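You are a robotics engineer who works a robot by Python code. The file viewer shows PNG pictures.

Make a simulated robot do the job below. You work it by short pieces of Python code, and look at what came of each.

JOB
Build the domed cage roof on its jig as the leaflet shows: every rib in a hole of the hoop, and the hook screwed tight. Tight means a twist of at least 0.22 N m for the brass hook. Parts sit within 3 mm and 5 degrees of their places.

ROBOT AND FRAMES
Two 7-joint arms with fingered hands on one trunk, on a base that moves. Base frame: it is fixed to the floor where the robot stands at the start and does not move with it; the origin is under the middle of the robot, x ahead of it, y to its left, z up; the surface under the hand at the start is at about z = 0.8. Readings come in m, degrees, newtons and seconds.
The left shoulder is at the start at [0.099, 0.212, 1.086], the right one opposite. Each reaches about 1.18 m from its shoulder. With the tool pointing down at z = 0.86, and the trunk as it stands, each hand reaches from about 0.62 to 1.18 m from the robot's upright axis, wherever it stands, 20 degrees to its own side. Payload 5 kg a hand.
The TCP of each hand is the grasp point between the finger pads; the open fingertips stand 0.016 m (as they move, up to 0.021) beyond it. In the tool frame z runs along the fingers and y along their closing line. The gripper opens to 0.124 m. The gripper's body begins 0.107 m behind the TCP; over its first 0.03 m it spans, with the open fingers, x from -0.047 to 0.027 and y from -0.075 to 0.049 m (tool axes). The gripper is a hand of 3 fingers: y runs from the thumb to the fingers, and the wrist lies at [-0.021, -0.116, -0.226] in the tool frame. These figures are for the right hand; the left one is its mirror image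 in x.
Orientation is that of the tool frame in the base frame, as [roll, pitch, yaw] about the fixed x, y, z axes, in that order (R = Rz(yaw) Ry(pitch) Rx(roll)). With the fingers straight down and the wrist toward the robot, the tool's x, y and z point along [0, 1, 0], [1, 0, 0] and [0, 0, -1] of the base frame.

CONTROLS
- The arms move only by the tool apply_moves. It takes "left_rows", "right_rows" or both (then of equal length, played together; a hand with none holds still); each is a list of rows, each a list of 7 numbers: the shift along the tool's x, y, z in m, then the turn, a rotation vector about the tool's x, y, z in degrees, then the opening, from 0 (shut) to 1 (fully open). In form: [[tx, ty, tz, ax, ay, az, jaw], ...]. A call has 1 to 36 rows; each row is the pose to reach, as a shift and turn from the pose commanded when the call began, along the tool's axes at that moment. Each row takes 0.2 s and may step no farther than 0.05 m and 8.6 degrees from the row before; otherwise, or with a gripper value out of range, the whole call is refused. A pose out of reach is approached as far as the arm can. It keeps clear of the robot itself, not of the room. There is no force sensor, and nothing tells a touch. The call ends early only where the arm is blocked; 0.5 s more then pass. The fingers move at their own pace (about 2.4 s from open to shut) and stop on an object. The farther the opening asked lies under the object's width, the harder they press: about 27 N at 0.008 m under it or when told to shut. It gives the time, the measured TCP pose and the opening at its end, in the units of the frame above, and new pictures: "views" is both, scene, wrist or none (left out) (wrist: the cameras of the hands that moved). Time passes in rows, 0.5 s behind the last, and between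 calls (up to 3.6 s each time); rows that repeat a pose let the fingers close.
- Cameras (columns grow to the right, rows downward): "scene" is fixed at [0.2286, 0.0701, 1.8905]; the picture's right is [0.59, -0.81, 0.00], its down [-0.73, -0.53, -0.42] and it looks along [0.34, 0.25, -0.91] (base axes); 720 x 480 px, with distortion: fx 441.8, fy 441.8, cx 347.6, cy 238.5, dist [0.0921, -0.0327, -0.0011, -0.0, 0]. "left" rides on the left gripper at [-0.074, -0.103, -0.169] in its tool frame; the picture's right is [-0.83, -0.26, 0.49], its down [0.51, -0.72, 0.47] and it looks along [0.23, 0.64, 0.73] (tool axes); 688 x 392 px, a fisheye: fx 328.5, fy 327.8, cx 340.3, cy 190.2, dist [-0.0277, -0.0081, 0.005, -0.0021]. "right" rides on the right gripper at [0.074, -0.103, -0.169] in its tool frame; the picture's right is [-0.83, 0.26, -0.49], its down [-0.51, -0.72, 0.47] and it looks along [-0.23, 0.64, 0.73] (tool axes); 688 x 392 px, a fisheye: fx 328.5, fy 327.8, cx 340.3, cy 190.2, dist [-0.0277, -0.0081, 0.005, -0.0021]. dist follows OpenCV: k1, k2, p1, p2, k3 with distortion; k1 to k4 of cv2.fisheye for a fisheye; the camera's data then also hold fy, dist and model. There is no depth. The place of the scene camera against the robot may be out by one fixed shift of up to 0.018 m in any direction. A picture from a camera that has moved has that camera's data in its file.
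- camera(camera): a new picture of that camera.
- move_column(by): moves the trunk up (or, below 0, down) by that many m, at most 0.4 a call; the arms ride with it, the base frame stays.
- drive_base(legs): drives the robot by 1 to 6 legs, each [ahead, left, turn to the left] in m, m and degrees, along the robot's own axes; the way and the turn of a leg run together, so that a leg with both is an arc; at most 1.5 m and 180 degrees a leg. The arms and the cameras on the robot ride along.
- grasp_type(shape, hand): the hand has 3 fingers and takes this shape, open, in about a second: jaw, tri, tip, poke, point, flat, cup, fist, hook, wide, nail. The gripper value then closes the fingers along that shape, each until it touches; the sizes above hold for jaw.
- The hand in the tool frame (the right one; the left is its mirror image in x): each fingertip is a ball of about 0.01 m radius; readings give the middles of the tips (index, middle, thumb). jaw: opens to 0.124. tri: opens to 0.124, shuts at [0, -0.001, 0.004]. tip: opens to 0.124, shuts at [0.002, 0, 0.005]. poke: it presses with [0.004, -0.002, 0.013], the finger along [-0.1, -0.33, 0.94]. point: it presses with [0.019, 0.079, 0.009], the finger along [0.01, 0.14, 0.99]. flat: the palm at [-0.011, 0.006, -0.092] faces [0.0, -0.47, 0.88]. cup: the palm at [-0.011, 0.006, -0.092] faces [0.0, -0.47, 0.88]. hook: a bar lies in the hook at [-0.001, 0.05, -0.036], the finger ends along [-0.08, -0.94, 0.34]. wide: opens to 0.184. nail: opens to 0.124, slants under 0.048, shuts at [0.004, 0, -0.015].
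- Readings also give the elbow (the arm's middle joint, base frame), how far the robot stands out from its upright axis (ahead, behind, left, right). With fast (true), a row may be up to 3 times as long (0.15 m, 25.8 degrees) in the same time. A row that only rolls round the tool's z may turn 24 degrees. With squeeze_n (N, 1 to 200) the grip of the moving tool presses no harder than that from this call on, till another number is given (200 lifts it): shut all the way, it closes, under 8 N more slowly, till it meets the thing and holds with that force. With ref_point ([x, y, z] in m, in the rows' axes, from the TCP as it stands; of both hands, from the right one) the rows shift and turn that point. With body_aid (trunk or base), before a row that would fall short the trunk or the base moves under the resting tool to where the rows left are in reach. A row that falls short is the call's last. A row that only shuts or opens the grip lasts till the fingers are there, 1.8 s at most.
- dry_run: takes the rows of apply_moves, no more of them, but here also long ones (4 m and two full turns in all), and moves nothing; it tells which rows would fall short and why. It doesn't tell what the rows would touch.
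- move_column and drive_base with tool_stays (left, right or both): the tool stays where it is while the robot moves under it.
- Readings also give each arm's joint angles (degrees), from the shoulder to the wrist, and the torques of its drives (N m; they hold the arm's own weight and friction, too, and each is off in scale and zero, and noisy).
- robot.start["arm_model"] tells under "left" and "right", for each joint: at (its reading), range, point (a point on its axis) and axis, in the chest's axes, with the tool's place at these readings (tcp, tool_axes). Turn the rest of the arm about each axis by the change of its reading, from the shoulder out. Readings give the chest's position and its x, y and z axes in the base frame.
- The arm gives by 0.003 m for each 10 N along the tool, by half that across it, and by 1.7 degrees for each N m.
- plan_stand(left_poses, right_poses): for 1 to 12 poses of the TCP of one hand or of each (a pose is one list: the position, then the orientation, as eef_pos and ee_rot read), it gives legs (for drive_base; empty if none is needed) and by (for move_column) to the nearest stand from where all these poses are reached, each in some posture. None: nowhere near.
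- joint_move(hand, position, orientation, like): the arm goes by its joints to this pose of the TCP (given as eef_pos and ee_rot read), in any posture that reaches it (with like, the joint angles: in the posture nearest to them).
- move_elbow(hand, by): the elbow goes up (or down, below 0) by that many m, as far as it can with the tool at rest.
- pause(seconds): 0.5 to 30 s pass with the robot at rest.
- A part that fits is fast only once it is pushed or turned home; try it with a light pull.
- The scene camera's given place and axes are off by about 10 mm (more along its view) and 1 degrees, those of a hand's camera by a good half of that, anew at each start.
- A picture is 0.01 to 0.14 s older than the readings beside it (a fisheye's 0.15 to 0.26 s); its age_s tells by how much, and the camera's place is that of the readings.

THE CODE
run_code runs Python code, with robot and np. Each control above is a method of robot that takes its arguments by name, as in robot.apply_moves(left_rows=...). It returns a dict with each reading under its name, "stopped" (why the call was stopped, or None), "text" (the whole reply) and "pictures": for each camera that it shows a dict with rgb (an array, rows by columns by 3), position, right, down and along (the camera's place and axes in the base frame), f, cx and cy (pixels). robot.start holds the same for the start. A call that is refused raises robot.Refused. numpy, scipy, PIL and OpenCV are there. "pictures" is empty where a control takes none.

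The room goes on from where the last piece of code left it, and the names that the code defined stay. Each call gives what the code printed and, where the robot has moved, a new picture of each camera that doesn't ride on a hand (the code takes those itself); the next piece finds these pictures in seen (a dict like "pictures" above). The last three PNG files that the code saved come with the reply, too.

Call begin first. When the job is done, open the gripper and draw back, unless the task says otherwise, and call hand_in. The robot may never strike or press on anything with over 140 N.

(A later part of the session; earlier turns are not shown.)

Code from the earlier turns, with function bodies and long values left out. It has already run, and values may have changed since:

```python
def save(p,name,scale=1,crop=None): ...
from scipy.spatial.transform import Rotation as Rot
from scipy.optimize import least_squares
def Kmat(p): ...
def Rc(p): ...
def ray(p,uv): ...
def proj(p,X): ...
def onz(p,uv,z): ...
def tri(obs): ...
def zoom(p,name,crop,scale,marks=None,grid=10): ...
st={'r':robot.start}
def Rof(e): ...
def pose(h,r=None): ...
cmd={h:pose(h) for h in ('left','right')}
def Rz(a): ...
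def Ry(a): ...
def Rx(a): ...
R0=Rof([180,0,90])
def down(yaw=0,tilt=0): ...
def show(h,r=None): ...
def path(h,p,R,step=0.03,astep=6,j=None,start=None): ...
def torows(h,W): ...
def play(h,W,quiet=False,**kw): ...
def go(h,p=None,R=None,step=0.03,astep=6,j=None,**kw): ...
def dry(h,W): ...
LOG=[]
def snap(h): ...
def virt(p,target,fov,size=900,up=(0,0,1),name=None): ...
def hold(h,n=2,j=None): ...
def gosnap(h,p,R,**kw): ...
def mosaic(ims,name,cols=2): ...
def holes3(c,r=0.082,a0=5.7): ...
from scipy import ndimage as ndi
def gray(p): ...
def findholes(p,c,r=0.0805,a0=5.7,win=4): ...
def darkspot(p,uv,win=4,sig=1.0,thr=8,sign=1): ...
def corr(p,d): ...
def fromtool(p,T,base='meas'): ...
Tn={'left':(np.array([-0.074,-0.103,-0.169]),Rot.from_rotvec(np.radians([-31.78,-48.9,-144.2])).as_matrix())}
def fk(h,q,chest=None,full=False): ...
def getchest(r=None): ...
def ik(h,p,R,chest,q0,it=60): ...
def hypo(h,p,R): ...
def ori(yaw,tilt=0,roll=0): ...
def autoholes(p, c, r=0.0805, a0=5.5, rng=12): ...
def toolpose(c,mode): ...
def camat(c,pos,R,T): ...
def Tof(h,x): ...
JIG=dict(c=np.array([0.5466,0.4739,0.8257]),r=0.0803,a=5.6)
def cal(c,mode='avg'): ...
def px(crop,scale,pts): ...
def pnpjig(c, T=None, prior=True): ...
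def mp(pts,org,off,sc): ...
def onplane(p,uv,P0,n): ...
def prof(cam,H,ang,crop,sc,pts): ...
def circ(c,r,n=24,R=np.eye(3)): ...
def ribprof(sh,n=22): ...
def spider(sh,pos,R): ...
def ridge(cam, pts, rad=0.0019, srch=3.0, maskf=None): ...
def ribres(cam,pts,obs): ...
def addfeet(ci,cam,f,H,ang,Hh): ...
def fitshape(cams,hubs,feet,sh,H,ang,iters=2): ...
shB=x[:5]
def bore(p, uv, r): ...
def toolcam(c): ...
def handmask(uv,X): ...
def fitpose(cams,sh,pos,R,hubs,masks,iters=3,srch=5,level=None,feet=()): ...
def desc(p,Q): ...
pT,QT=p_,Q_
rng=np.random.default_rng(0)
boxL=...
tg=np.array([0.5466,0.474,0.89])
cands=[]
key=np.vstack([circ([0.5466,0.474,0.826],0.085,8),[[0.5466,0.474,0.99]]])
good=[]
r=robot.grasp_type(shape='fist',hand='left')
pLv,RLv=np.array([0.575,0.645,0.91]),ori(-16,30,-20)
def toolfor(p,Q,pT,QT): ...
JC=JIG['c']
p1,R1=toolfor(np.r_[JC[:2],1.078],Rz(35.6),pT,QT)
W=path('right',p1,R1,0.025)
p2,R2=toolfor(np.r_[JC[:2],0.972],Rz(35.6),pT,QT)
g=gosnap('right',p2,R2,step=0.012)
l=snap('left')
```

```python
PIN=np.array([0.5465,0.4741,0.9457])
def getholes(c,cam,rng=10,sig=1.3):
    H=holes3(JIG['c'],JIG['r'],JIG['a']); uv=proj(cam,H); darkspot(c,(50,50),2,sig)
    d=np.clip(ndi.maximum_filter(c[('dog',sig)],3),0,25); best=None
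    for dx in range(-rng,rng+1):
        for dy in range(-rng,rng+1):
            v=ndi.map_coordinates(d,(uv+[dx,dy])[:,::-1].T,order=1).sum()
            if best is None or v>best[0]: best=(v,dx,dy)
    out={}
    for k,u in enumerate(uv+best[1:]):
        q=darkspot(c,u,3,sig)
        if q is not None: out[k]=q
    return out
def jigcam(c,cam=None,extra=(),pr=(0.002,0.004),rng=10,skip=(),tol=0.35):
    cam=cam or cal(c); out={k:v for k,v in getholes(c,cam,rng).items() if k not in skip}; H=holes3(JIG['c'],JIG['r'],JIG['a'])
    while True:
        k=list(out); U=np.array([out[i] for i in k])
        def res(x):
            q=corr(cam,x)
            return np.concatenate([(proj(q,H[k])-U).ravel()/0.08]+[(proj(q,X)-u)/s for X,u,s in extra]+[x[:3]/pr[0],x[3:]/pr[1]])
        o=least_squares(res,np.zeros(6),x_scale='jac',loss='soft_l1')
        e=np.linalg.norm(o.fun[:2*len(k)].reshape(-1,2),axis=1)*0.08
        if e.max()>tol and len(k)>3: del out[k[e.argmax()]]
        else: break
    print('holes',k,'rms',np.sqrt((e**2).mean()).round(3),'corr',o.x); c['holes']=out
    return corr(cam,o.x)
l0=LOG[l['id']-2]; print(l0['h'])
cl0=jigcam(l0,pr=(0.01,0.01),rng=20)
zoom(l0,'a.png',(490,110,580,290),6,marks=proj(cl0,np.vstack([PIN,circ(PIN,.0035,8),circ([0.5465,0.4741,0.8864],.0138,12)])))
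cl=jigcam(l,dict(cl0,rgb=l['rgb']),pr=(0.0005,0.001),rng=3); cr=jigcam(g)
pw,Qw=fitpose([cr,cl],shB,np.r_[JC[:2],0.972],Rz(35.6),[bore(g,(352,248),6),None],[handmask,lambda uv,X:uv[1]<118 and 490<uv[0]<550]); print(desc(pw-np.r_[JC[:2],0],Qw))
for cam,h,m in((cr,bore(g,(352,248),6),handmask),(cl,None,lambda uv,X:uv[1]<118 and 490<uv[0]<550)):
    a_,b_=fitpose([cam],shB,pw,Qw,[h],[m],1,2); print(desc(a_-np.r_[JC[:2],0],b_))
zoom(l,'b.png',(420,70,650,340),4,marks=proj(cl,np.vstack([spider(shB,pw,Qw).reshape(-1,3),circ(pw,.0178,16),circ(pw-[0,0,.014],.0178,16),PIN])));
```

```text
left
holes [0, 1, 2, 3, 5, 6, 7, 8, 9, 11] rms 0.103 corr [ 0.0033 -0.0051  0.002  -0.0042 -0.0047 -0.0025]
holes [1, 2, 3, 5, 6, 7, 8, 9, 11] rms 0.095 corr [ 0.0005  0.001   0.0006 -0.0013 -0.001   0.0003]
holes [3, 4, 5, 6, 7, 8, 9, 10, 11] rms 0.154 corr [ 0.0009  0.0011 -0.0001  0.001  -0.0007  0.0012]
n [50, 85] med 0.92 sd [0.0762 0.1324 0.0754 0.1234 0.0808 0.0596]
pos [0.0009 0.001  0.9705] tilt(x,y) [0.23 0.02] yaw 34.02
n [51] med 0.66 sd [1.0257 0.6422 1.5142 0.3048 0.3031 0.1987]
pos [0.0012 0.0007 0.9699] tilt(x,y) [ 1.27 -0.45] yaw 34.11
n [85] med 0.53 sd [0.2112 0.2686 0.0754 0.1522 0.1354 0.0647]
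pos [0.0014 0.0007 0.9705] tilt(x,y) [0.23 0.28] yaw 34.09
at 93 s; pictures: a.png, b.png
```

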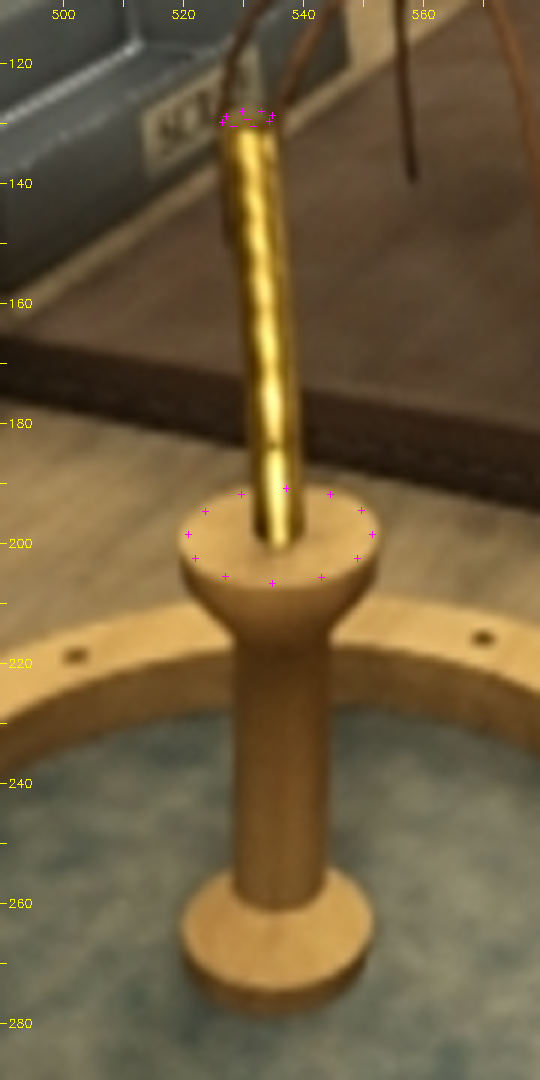

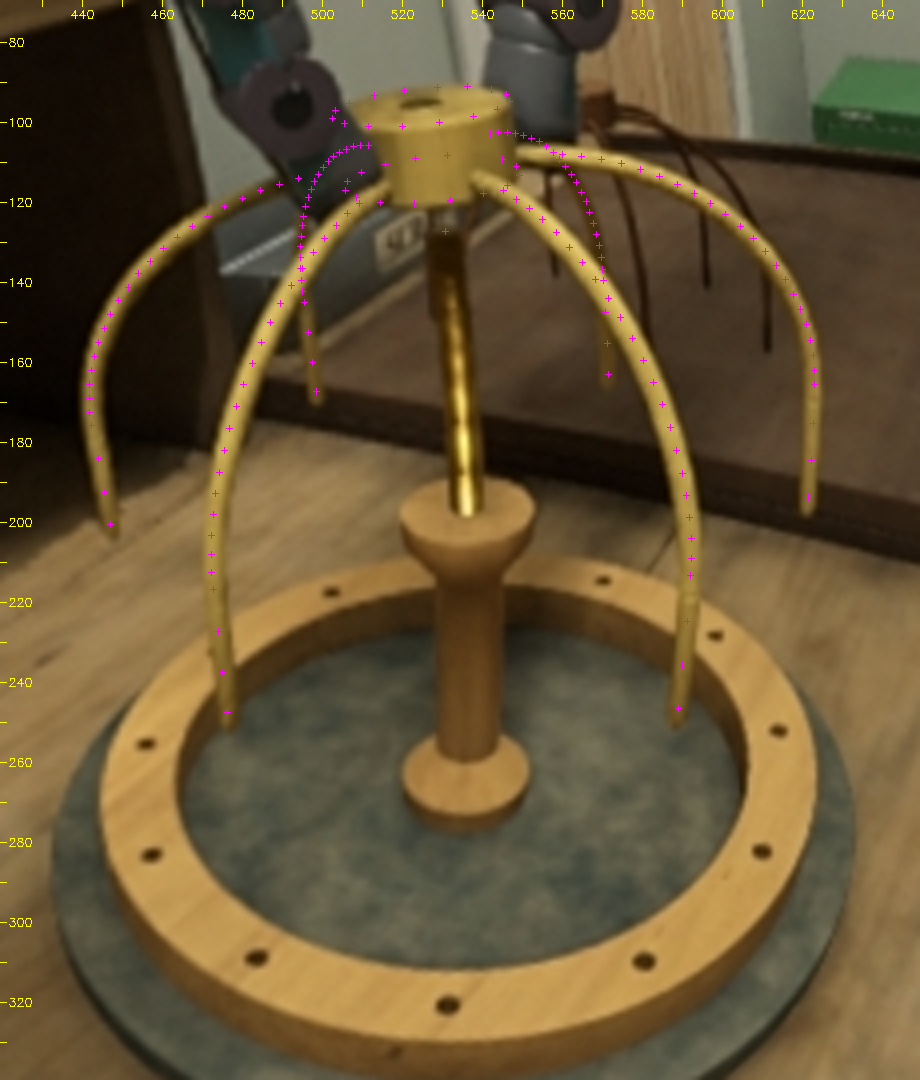

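```python
def lmask(cam,p):
    u=proj(cam,p); return lambda uv,X: uv[1]<u[1]+24 and abs(uv[0]-u[0]+3)<34
def measure(sh,pw,Qw,usebore=True,zmin=None,pic=True,extraL=None,extraR=None):
    global cl,cr,g,l
    g=snap('right'); l=snap('left')
    cl=jigcam(l,dict(cl,rgb=l['rgb']),pr=(0.001,0.001),rng=4); cr=jigcam(g,rng=6)
    hb=bore(g,proj(cr,pw),6) if usebore else None
    zm=lambda X: X[2]<JIG['c'][2]+0.002
    lm=lmask(cl,pw)
    p,Q=fitpose([cr,cl],sh,pw,Qw,[hb,None],[lambda uv,X:handmask(uv,X) or zm(X) or (extraR and extraR(uv,X)),lambda uv,X:lm(uv,X) or zm(X) or (extraL and extraL(uv,X))],iters=2,srch=4)
    print('PART',desc(p-np.r_[JIG['c'][:2],0],Q),'feet centre',(p-Q[:,2]*sh[4])-JIG['c'])
    if pic:
        zoom(g,'a.png',(130,130,420,392),4); zoom(l,'b.png',(420,70,650,350),4)
    return p,Q
def shift(pw,Qw,pd,Qd,step=0.004,h='right',**kw):
    D=Qd@Qw.T; p0,R0_=cmd[h]
    W=path(h,pd+D@(p0-pw),D@R0_,step,3); return play(h,W+[W[-1]]*2,**kw)
pd=np.r_[JC[:2],0.9625]; Qd=Rz(35.6)
shift(pw,Qw,pd,Qd); pw,Qw=measure(shB,pd,Qd)
```

```text
t 94.0 right [0.5473, 0.4725, 0.9598] [179.6, 0.4, 156.9] gap 0.0261 q [127.8, 11.3, -84.4, 92.6, 82.4, -60.0, 16.9] stop None
holes [0, 1, 2, 3, 5, 6, 7, 8, 9, 11] rms 0.108 corr [-0.0001 -0.0002 -0.0001  0.0001  0.0006 -0.    ]
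holes [4, 5, 6, 7, 9, 10, 11] rms 0.12 corr [ 0.0006 -0.0012 -0.0007  0.0012  0.0011  0.0031]
n [55, 82] med 1.01 sd [0.0789 0.1419 0.0754 0.1184 0.0881 0.0599]
PART pos [ 0.0011 -0.0006  0.9632] tilt(x,y) [ 0.59 -0.13] yaw 35.19 feet centre [ 0.0002 -0.0004  0.05  ]
at 94 s; pictures: scene, a.png, b.png
```

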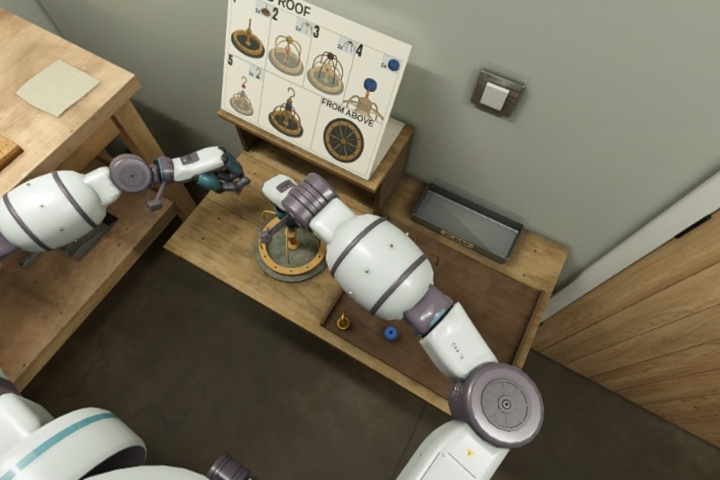

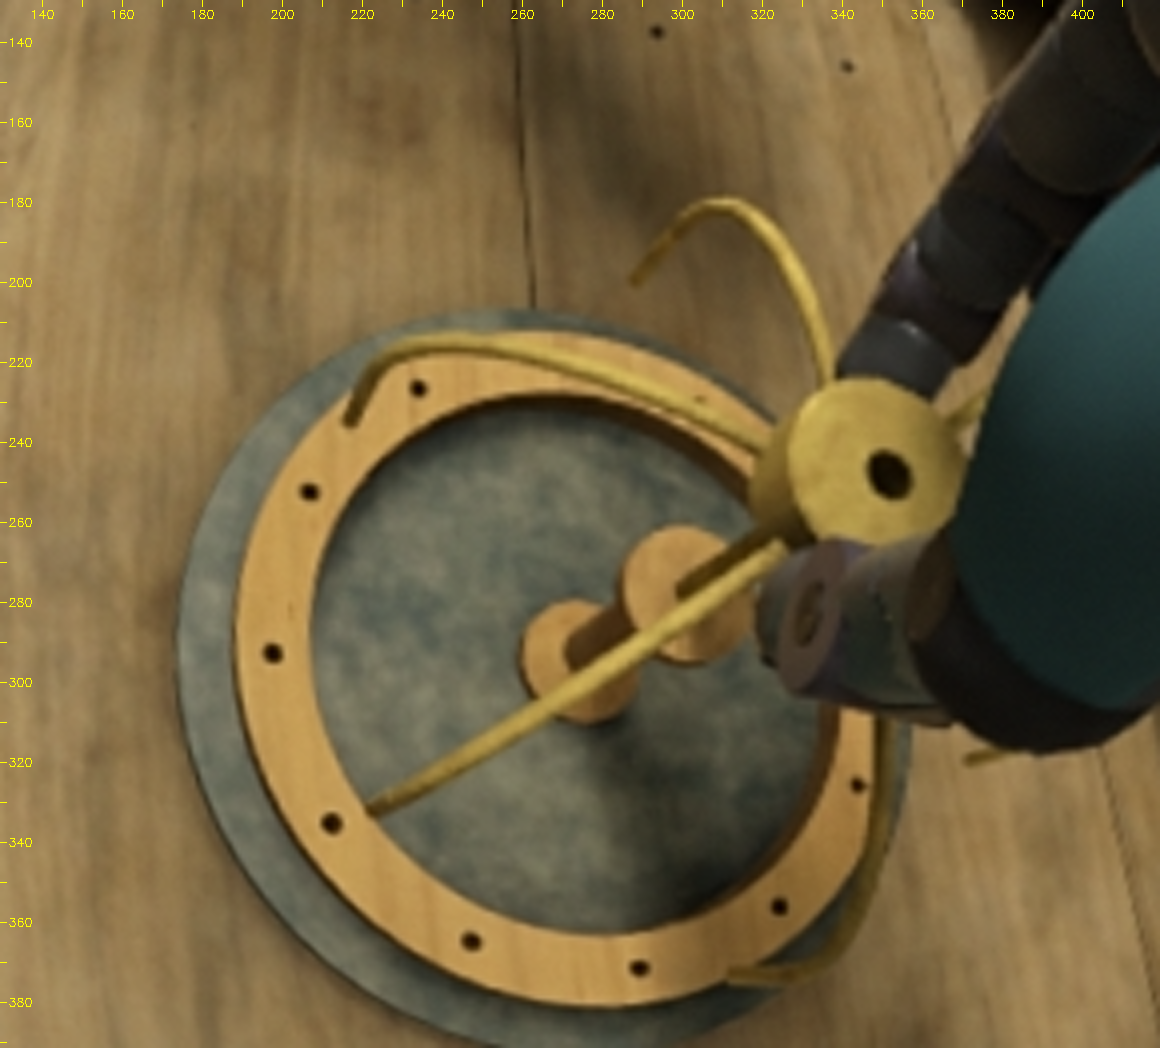

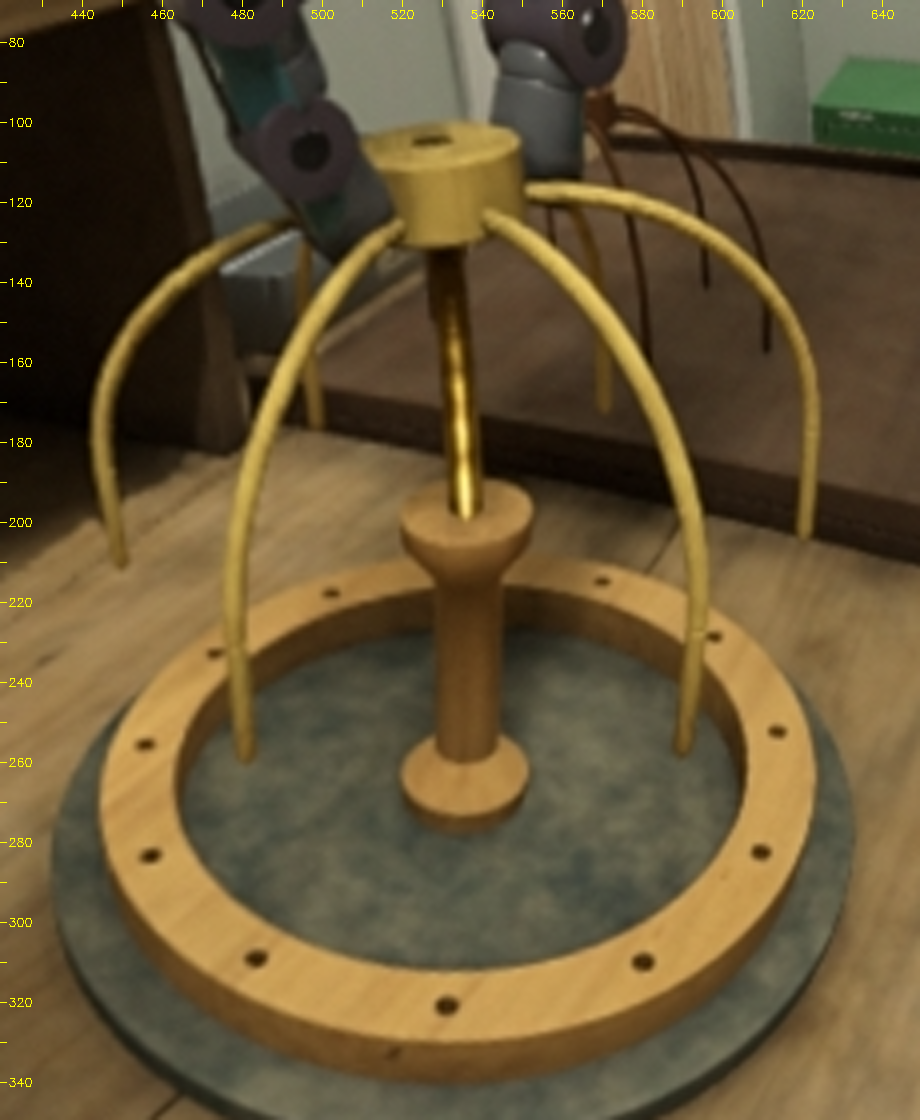

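```python
pd=np.r_[JC[:2],0.9620]
Qh=Rot.from_rotvec(0.5*Rot.from_matrix(Qw@Rz(-35.19)).as_rotvec()).as_matrix()@Rz(35.6)
shift(pw,Qw,pd,Qh); pw,Qw=measure(shB,pd,Qd)
```

```text
t 94.7 right [0.5464, 0.4739, 0.959] [179.2, 0.5, 157.4] gap 0.0261 q [127.6, 11.3, -84.4, 92.8, 82.2, -59.6, 16.6] stop None
holes [1, 2, 3, 5, 6, 7, 8, 9, 11] rms 0.073 corr [ 0.0002 -0.0002 -0.0001 -0.0004 -0.0005  0.0001]
holes [4, 5, 6, 7, 8, 9, 10, 11] rms 0.122 corr [-0.0006  0.0007 -0.0002  0.003   0.0029 -0.0009]
n [55, 84] med 0.92 sd [0.1127 0.1355 0.0766 0.1281 0.099  0.0561]
PART pos [0.     0.0005 0.9626] tilt(x,y) [-0.18 -0.22] yaw 35.87 feet centre [0.0003 0.0008 0.0494]
at 95 s; pictures: scene, a.png, b.png
```

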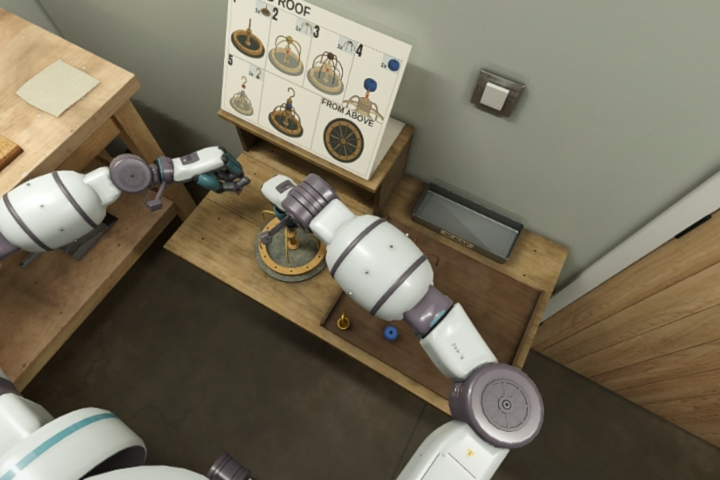

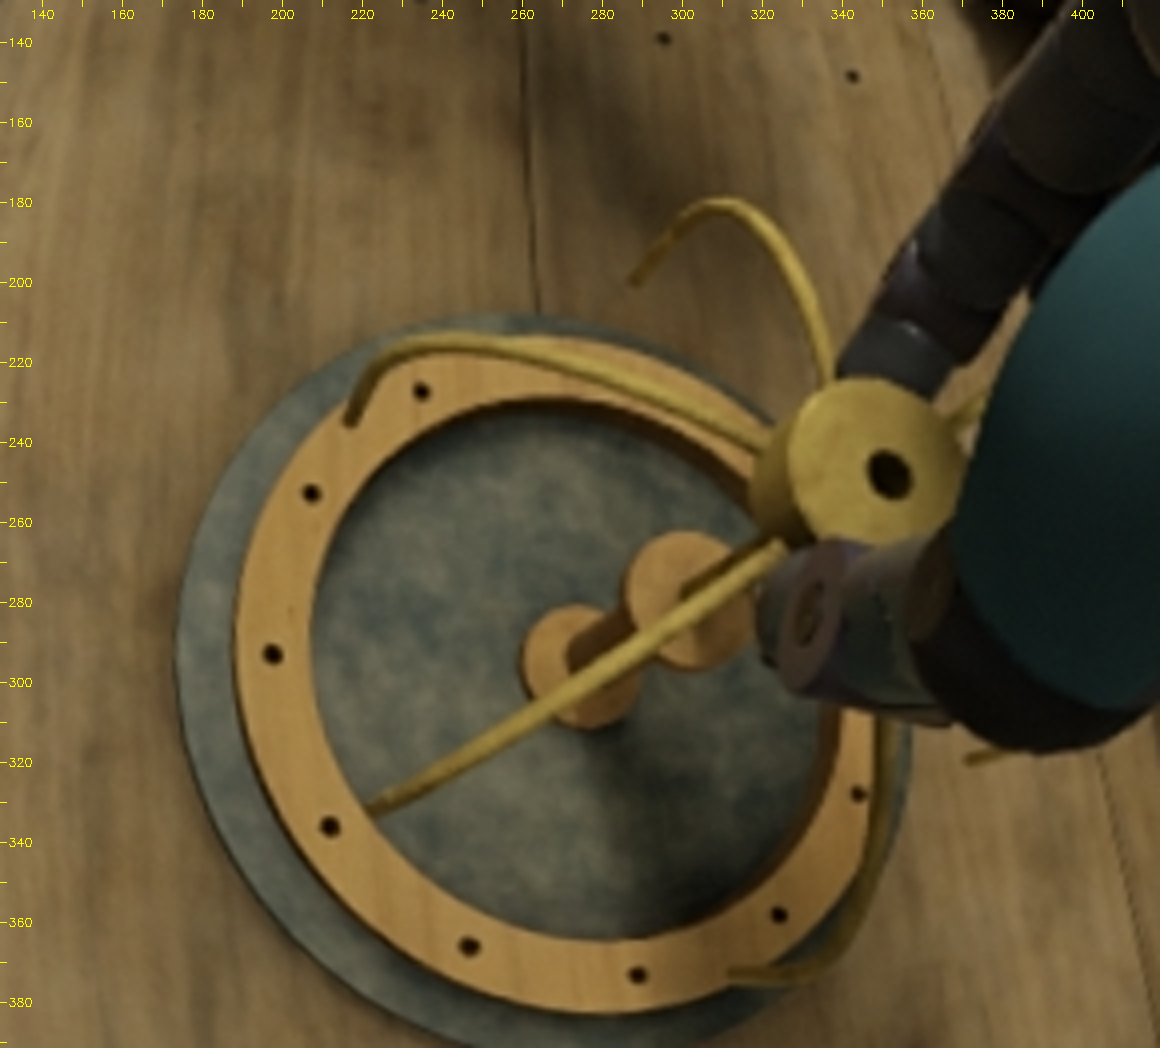

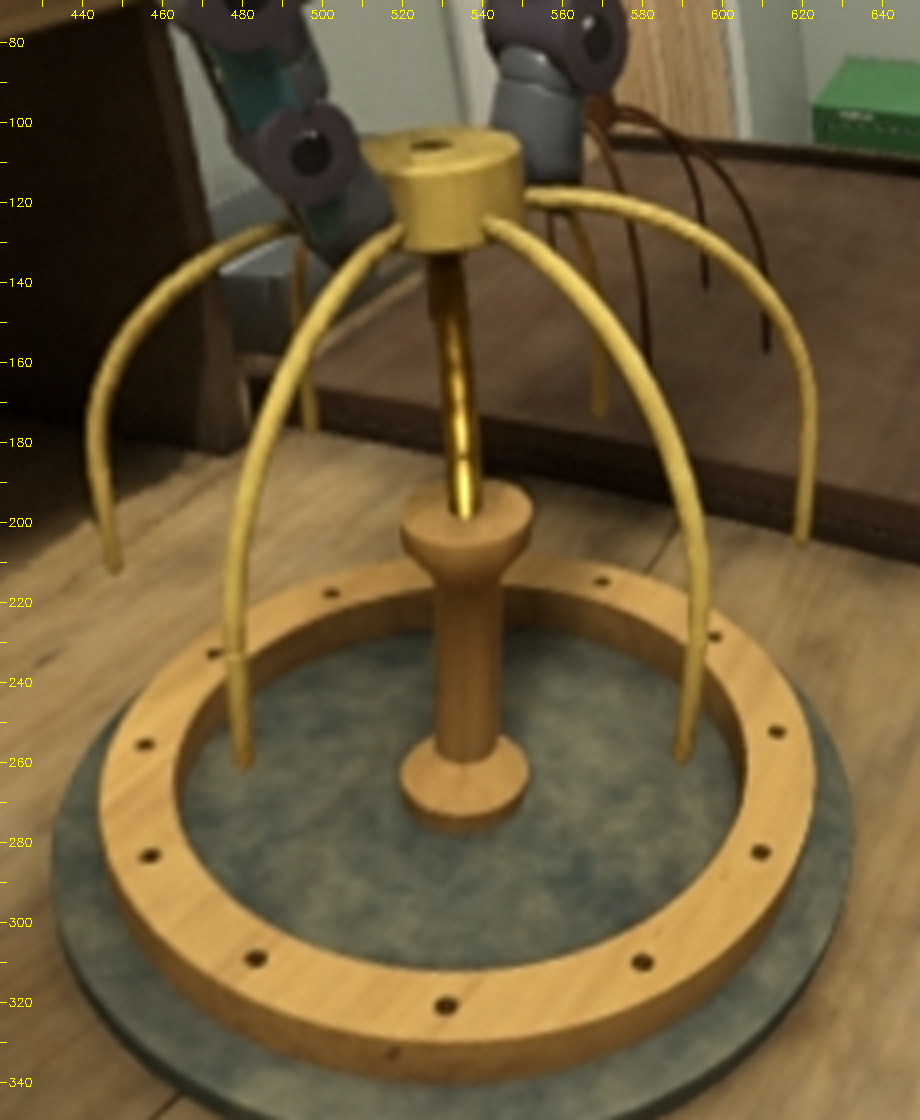

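```python
pd=np.r_[JC[:2]+[0,0.0002],0.9545]
shift(pw,Qw,pd,Qw,step=0.0015); pw,Qw=measure(shB,pd,Qd,usebore=False)
```

```text
t 96.4 right [0.5465, 0.4747, 0.9515] [179.2, 0.5, 157.4] gap 0.0263 q [127.0, 11.5, -84.6, 93.1, 81.6, -59.2, 16.7] stop None
holes [0, 1, 2, 3, 5, 6, 7, 8, 9, 11] rms 0.115 corr [-0.0001  0.0002  0.      0.0004  0.     -0.0001]
holes [2, 4, 5, 6, 7, 8, 9, 10] rms 0.158 corr [ 0.0006  0.0008 -0.0009  0.0032 -0.0005  0.0008]
n [54, 79] med 0.81 sd [0.1101 0.1198 0.0764 0.0999 0.1068 0.0506]
PART pos [ 0.0002 -0.0005  0.9545] tilt(x,y) [ 0.04 -0.38] yaw 35.75 feet centre [0.0001 0.0001 0.0413]
at 96 s; pictures: scene, a.png, b.png
```

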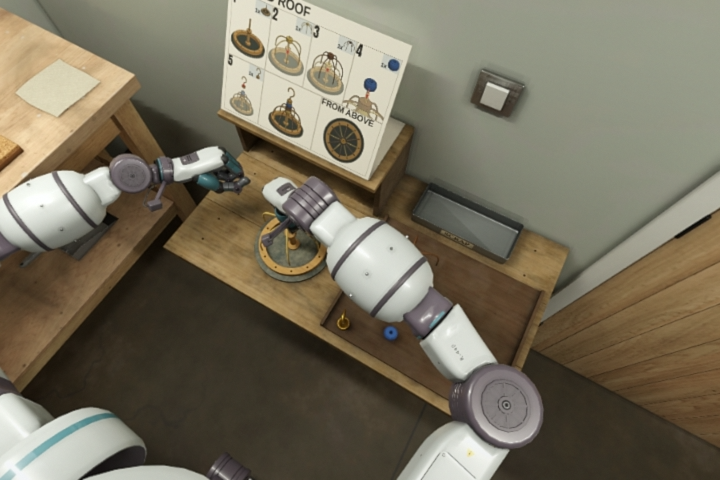

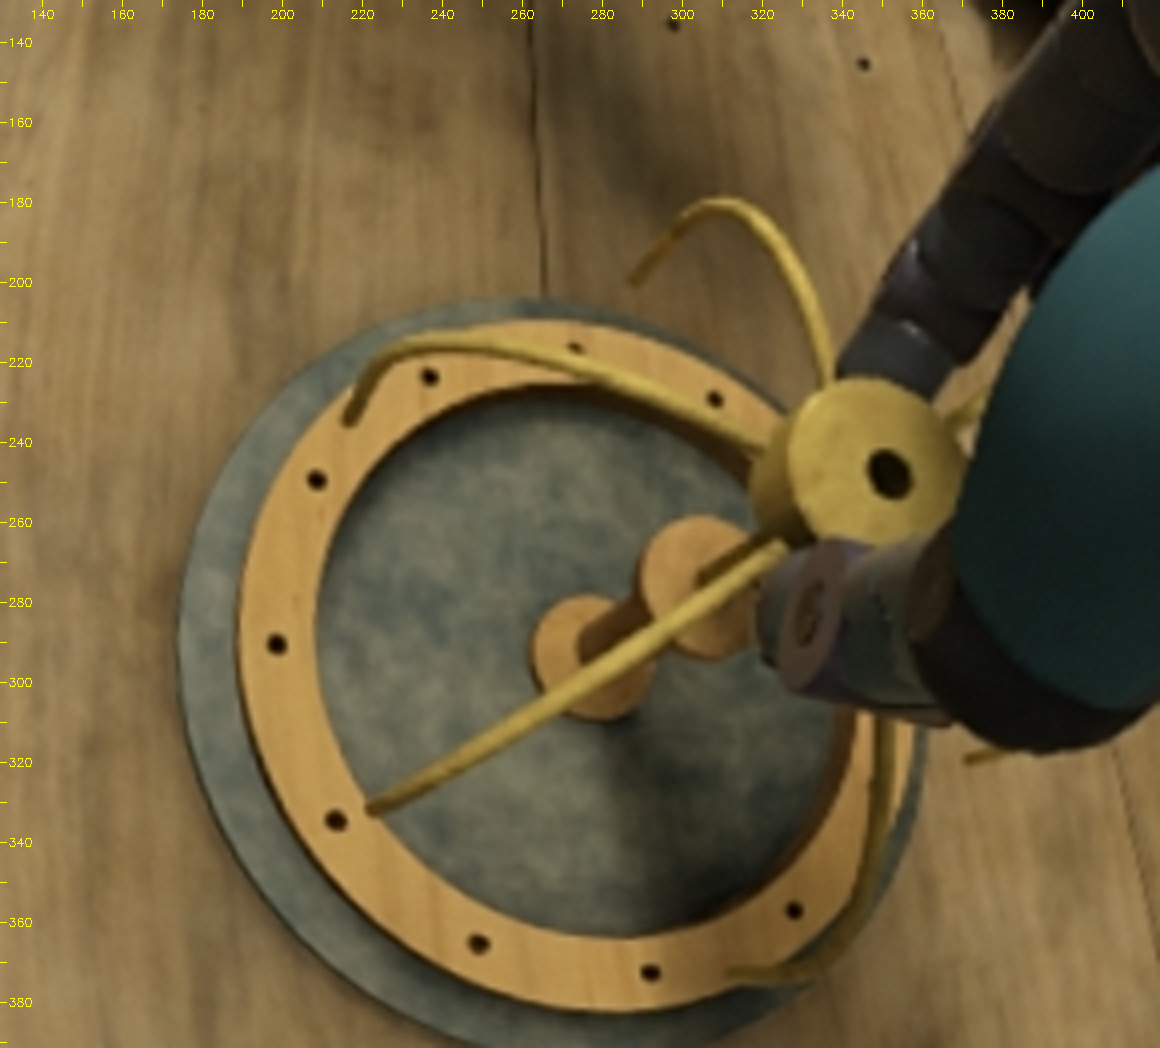

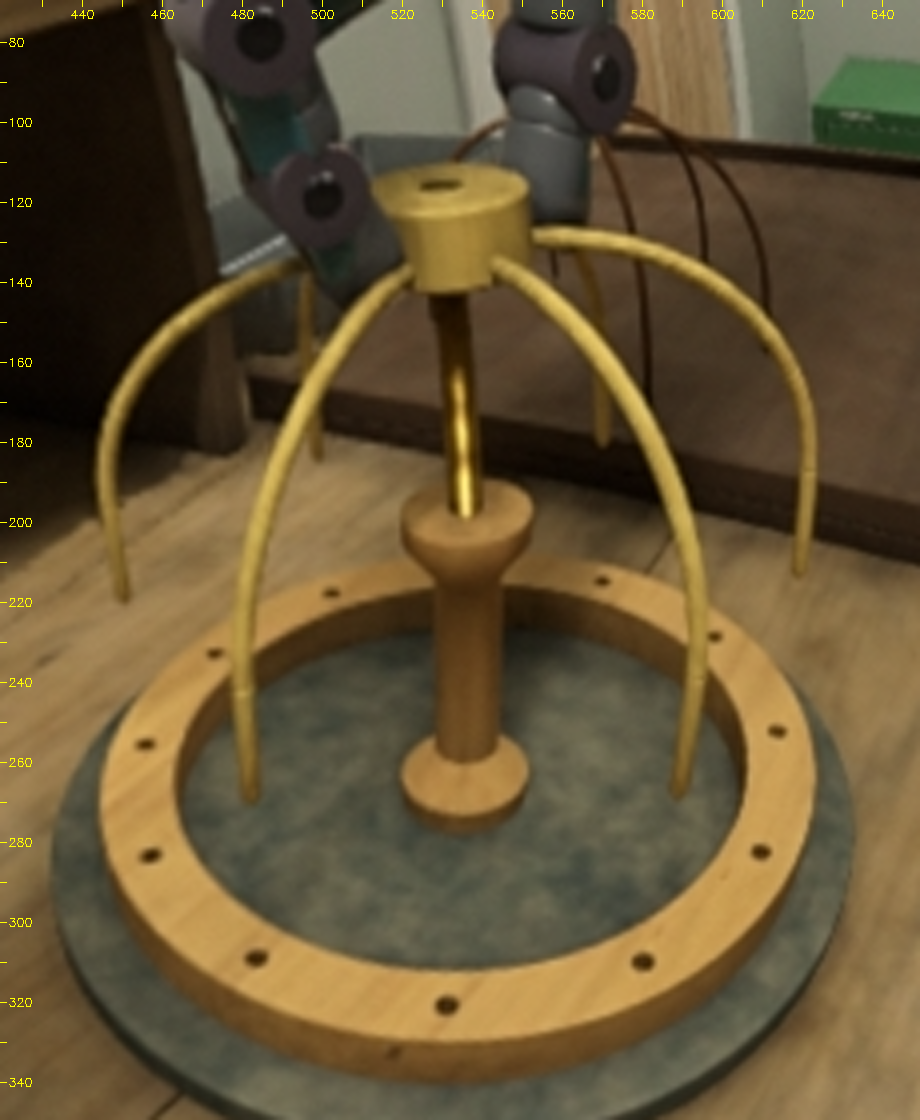

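```python
pd=np.r_[JC[:2]+[0,-0.0001],0.9175]
shift(pw,Qw,pd,Qw,step=0.003); pw,Qw=measure(shB,pd,Qd,usebore=False)
```

```text
t 99.5 right [0.547, 0.4737, 0.9132] [179.2, 0.5, 157.4] gap 0.0262 q [125.0, 11.7, -86.6, 93.6, 79.1, -57.0, 17.3] stop None
holes [0, 1, 2, 3, 5, 6, 7, 8] rms 0.156 corr [ 0.     -0.0003 -0.0002 -0.0002  0.      0.0005]
holes [2, 3, 4, 6, 9, 11] rms 0.197 corr [ 0.0014 -0.0009 -0.0003  0.0001 -0.0027 -0.001 ]
n [61, 85] med 0.78 sd [0.1238 0.105  0.1057 0.0973 0.1388 0.0561]
PART pos [-0.0003 -0.0006  0.9179] tilt(x,y) [-0.51 -0.24] yaw 35.55 feet centre [ 0.0004 -0.0002  0.0047]
at 100 s; pictures: scene, a.png, b.png
```

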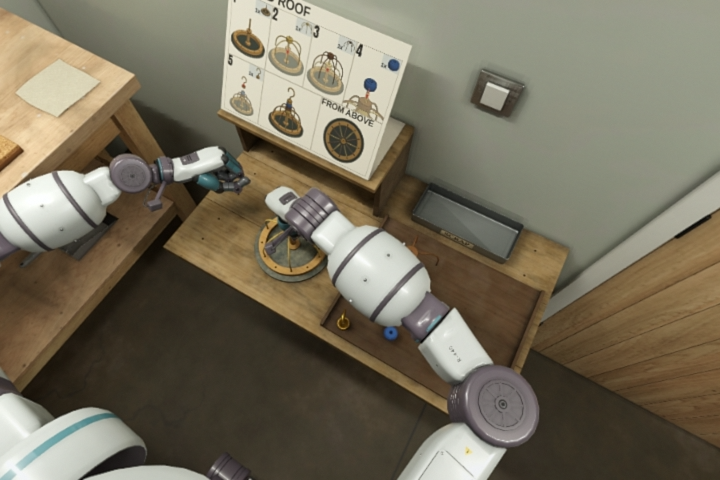

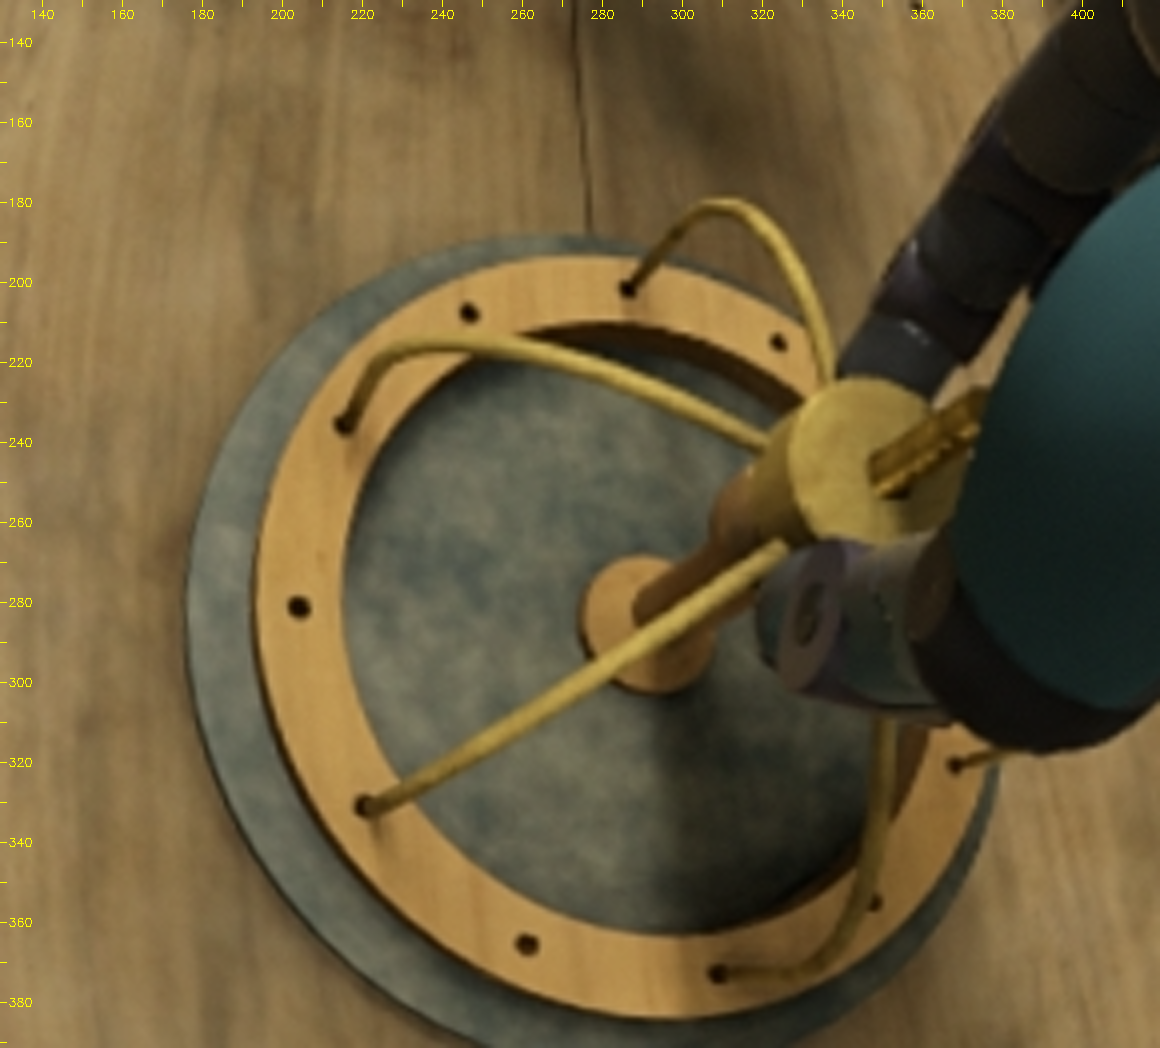

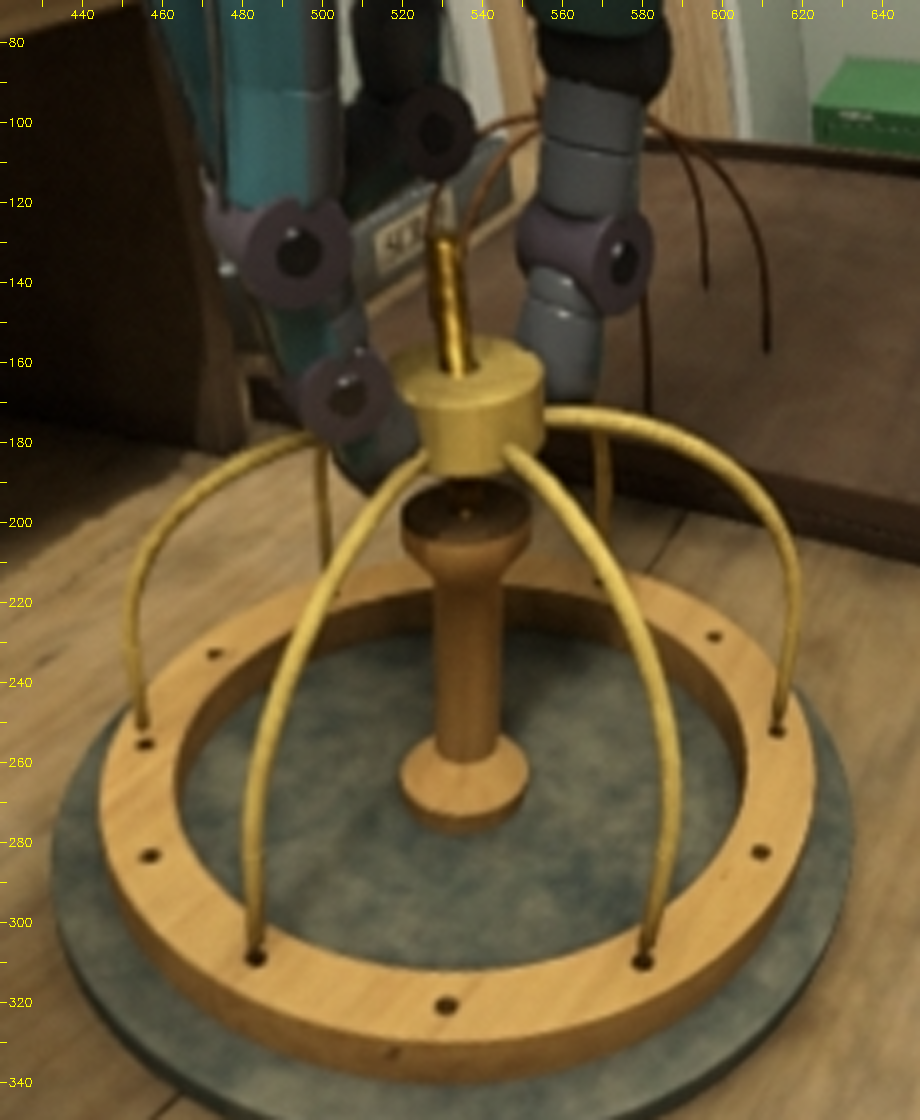

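```python
Qh=Rot.from_rotvec(0.4*Rot.from_matrix(Qw@Rz(-35.55)).as_rotvec()).as_matrix()@Rz(35.6)
pd=np.r_[JC[:2]+[-0.0002,-0.0002],0.9165]
shift(pw,Qw,pd,Qh,step=0.0015,quiet=True)
pd2=pd-[0,0,0.008]
shift(pd,Qh,pd2,Qh,step=0.001); pw,Qw=measure(shB,pd2,Qd,usebore=False)
```

```text
t 102.4 right [0.5469, 0.4736, 0.9048] [179.6, 0.4, 157.4] gap 0.026 q [124.4, 11.5, -86.9, 93.3, 79.0, -57.0, 17.1] stop None
holes [0, 2, 3, 6, 7, 8] rms 0.171 corr [-0.0002 -0.0001  0.0003  0.0001  0.0013  0.0007]
holes [2, 8, 11] rms 0.004 corr [ 0.0006 -0.0006 -0.0015  0.0013  0.0004 -0.0002]
n [58, 83] med 1.01 sd [0.1393 0.1298 0.115  0.1051 0.1563 0.0711]
PART pos [ 0.0006 -0.0007  0.9082] tilt(x,y) [ 1.36 -0.09] yaw 35.05 feet centre [-0.0014 -0.0006 -0.005 ]
at 102 s; pictures: scene, a.png, b.png
```

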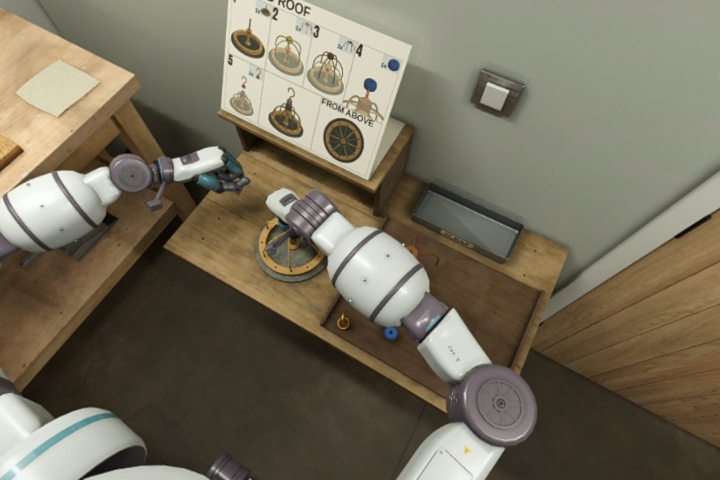

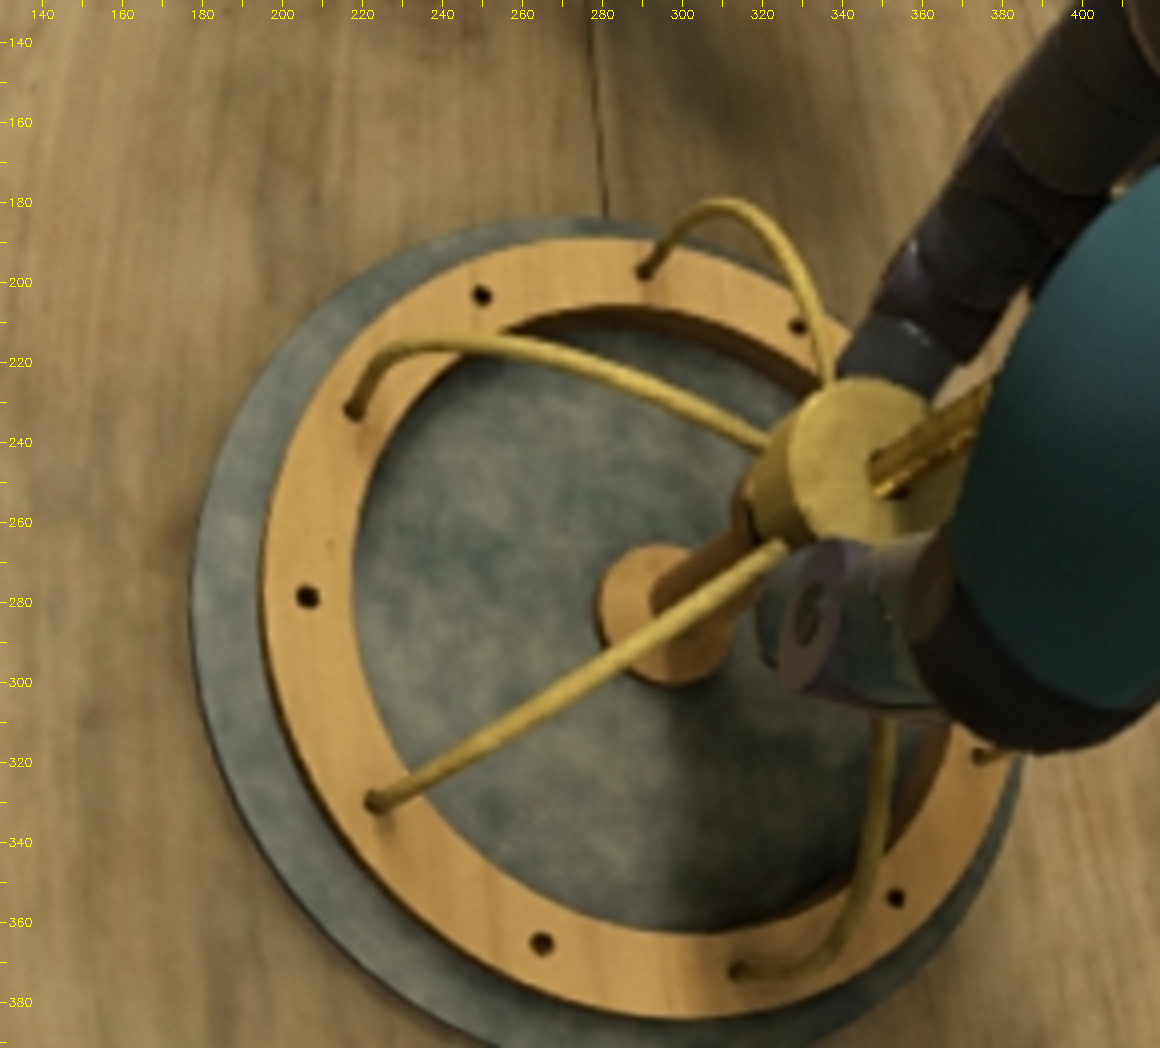

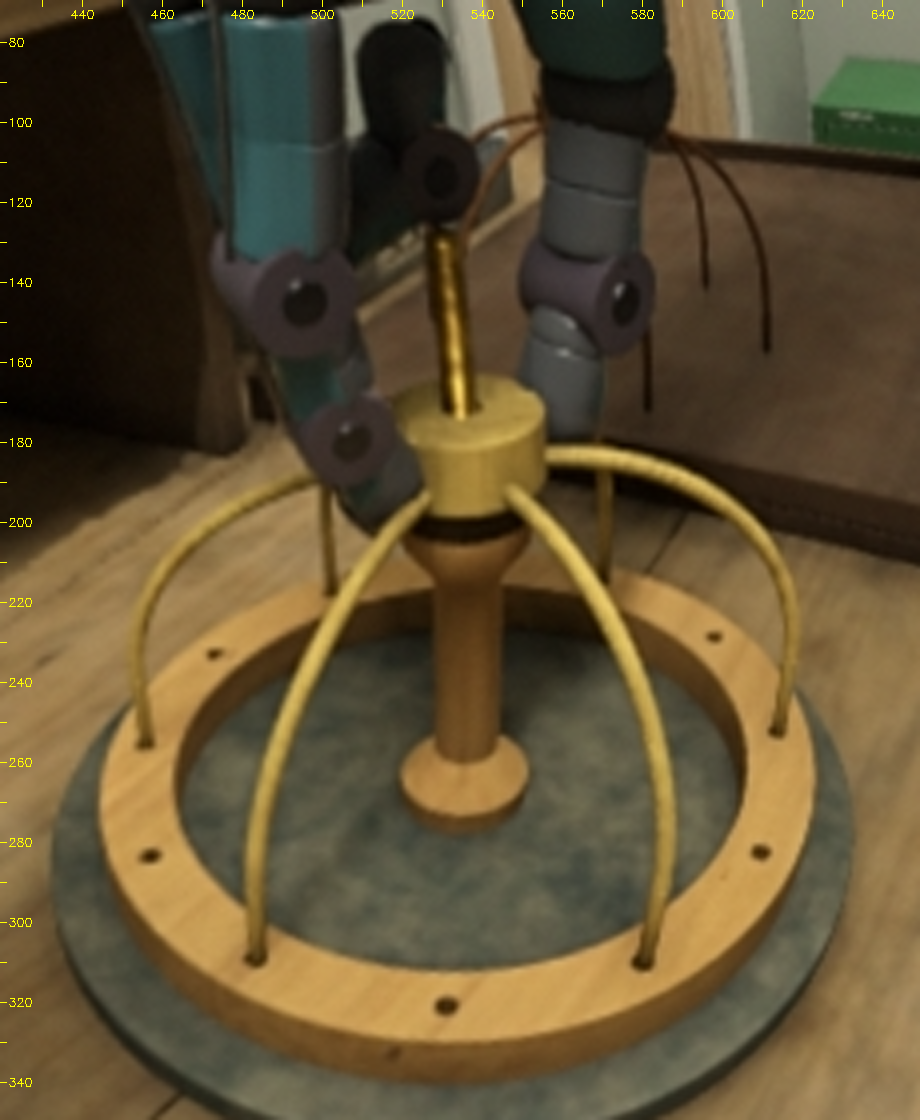

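```python
pd3=pd2-[0,0,0.0088]
shift(pd2,Qh,pd3,Qh,step=0.001); print(st['r']['right_joint torques'])
def lonly(sh,pw,Qw):
    global cl,l
    l=snap('left'); cl=jigcam(l,dict(cl,rgb=l['rgb']),pr=(0.0005,0.0005),rng=3)
    lm=lmask(cl,pw)
    p,Q=fitpose([cl],sh,pw,Qw,[None],[lambda uv,X:lm(uv,X) or X[2]<JIG['c'][2]+0.003],iters=2,srch=4)
    print('PART',desc(p-np.r_[JIG['c'][:2],0],Q)); return p,Q
pw,Qw=lonly(shB,pd3,Qd); g=snap('right')
zoom(g,'a.png',(130,130,420,392),3); zoom(l,'b.png',(420,70,650,350),4);
```

```text
t 104.7 right [0.5465, 0.4742, 0.8984] [179.7, 0.0, 157.3] gap 0.0261 q [123.9, 11.5, -86.9, 93.0, 78.7, -56.8, 17.0] stop None
[33.97, -3.37, 13.65, 2.47, 0.9, 0.17, 0.31]
holes [0, 2, 6, 7, 8] rms 0.181 corr [ 0.0001  0.     -0.0001  0.      0.0001 -0.0002]
n [70] med 0.81 sd [0.4244 0.4757 0.2346 0.1976 0.1927 0.1443]
PART pos [ 0.0025 -0.0013  0.9017] tilt(x,y) [ 2.82 -0.59] yaw 35.35
at 105 s; pictures: scene, a.png, b.png
```

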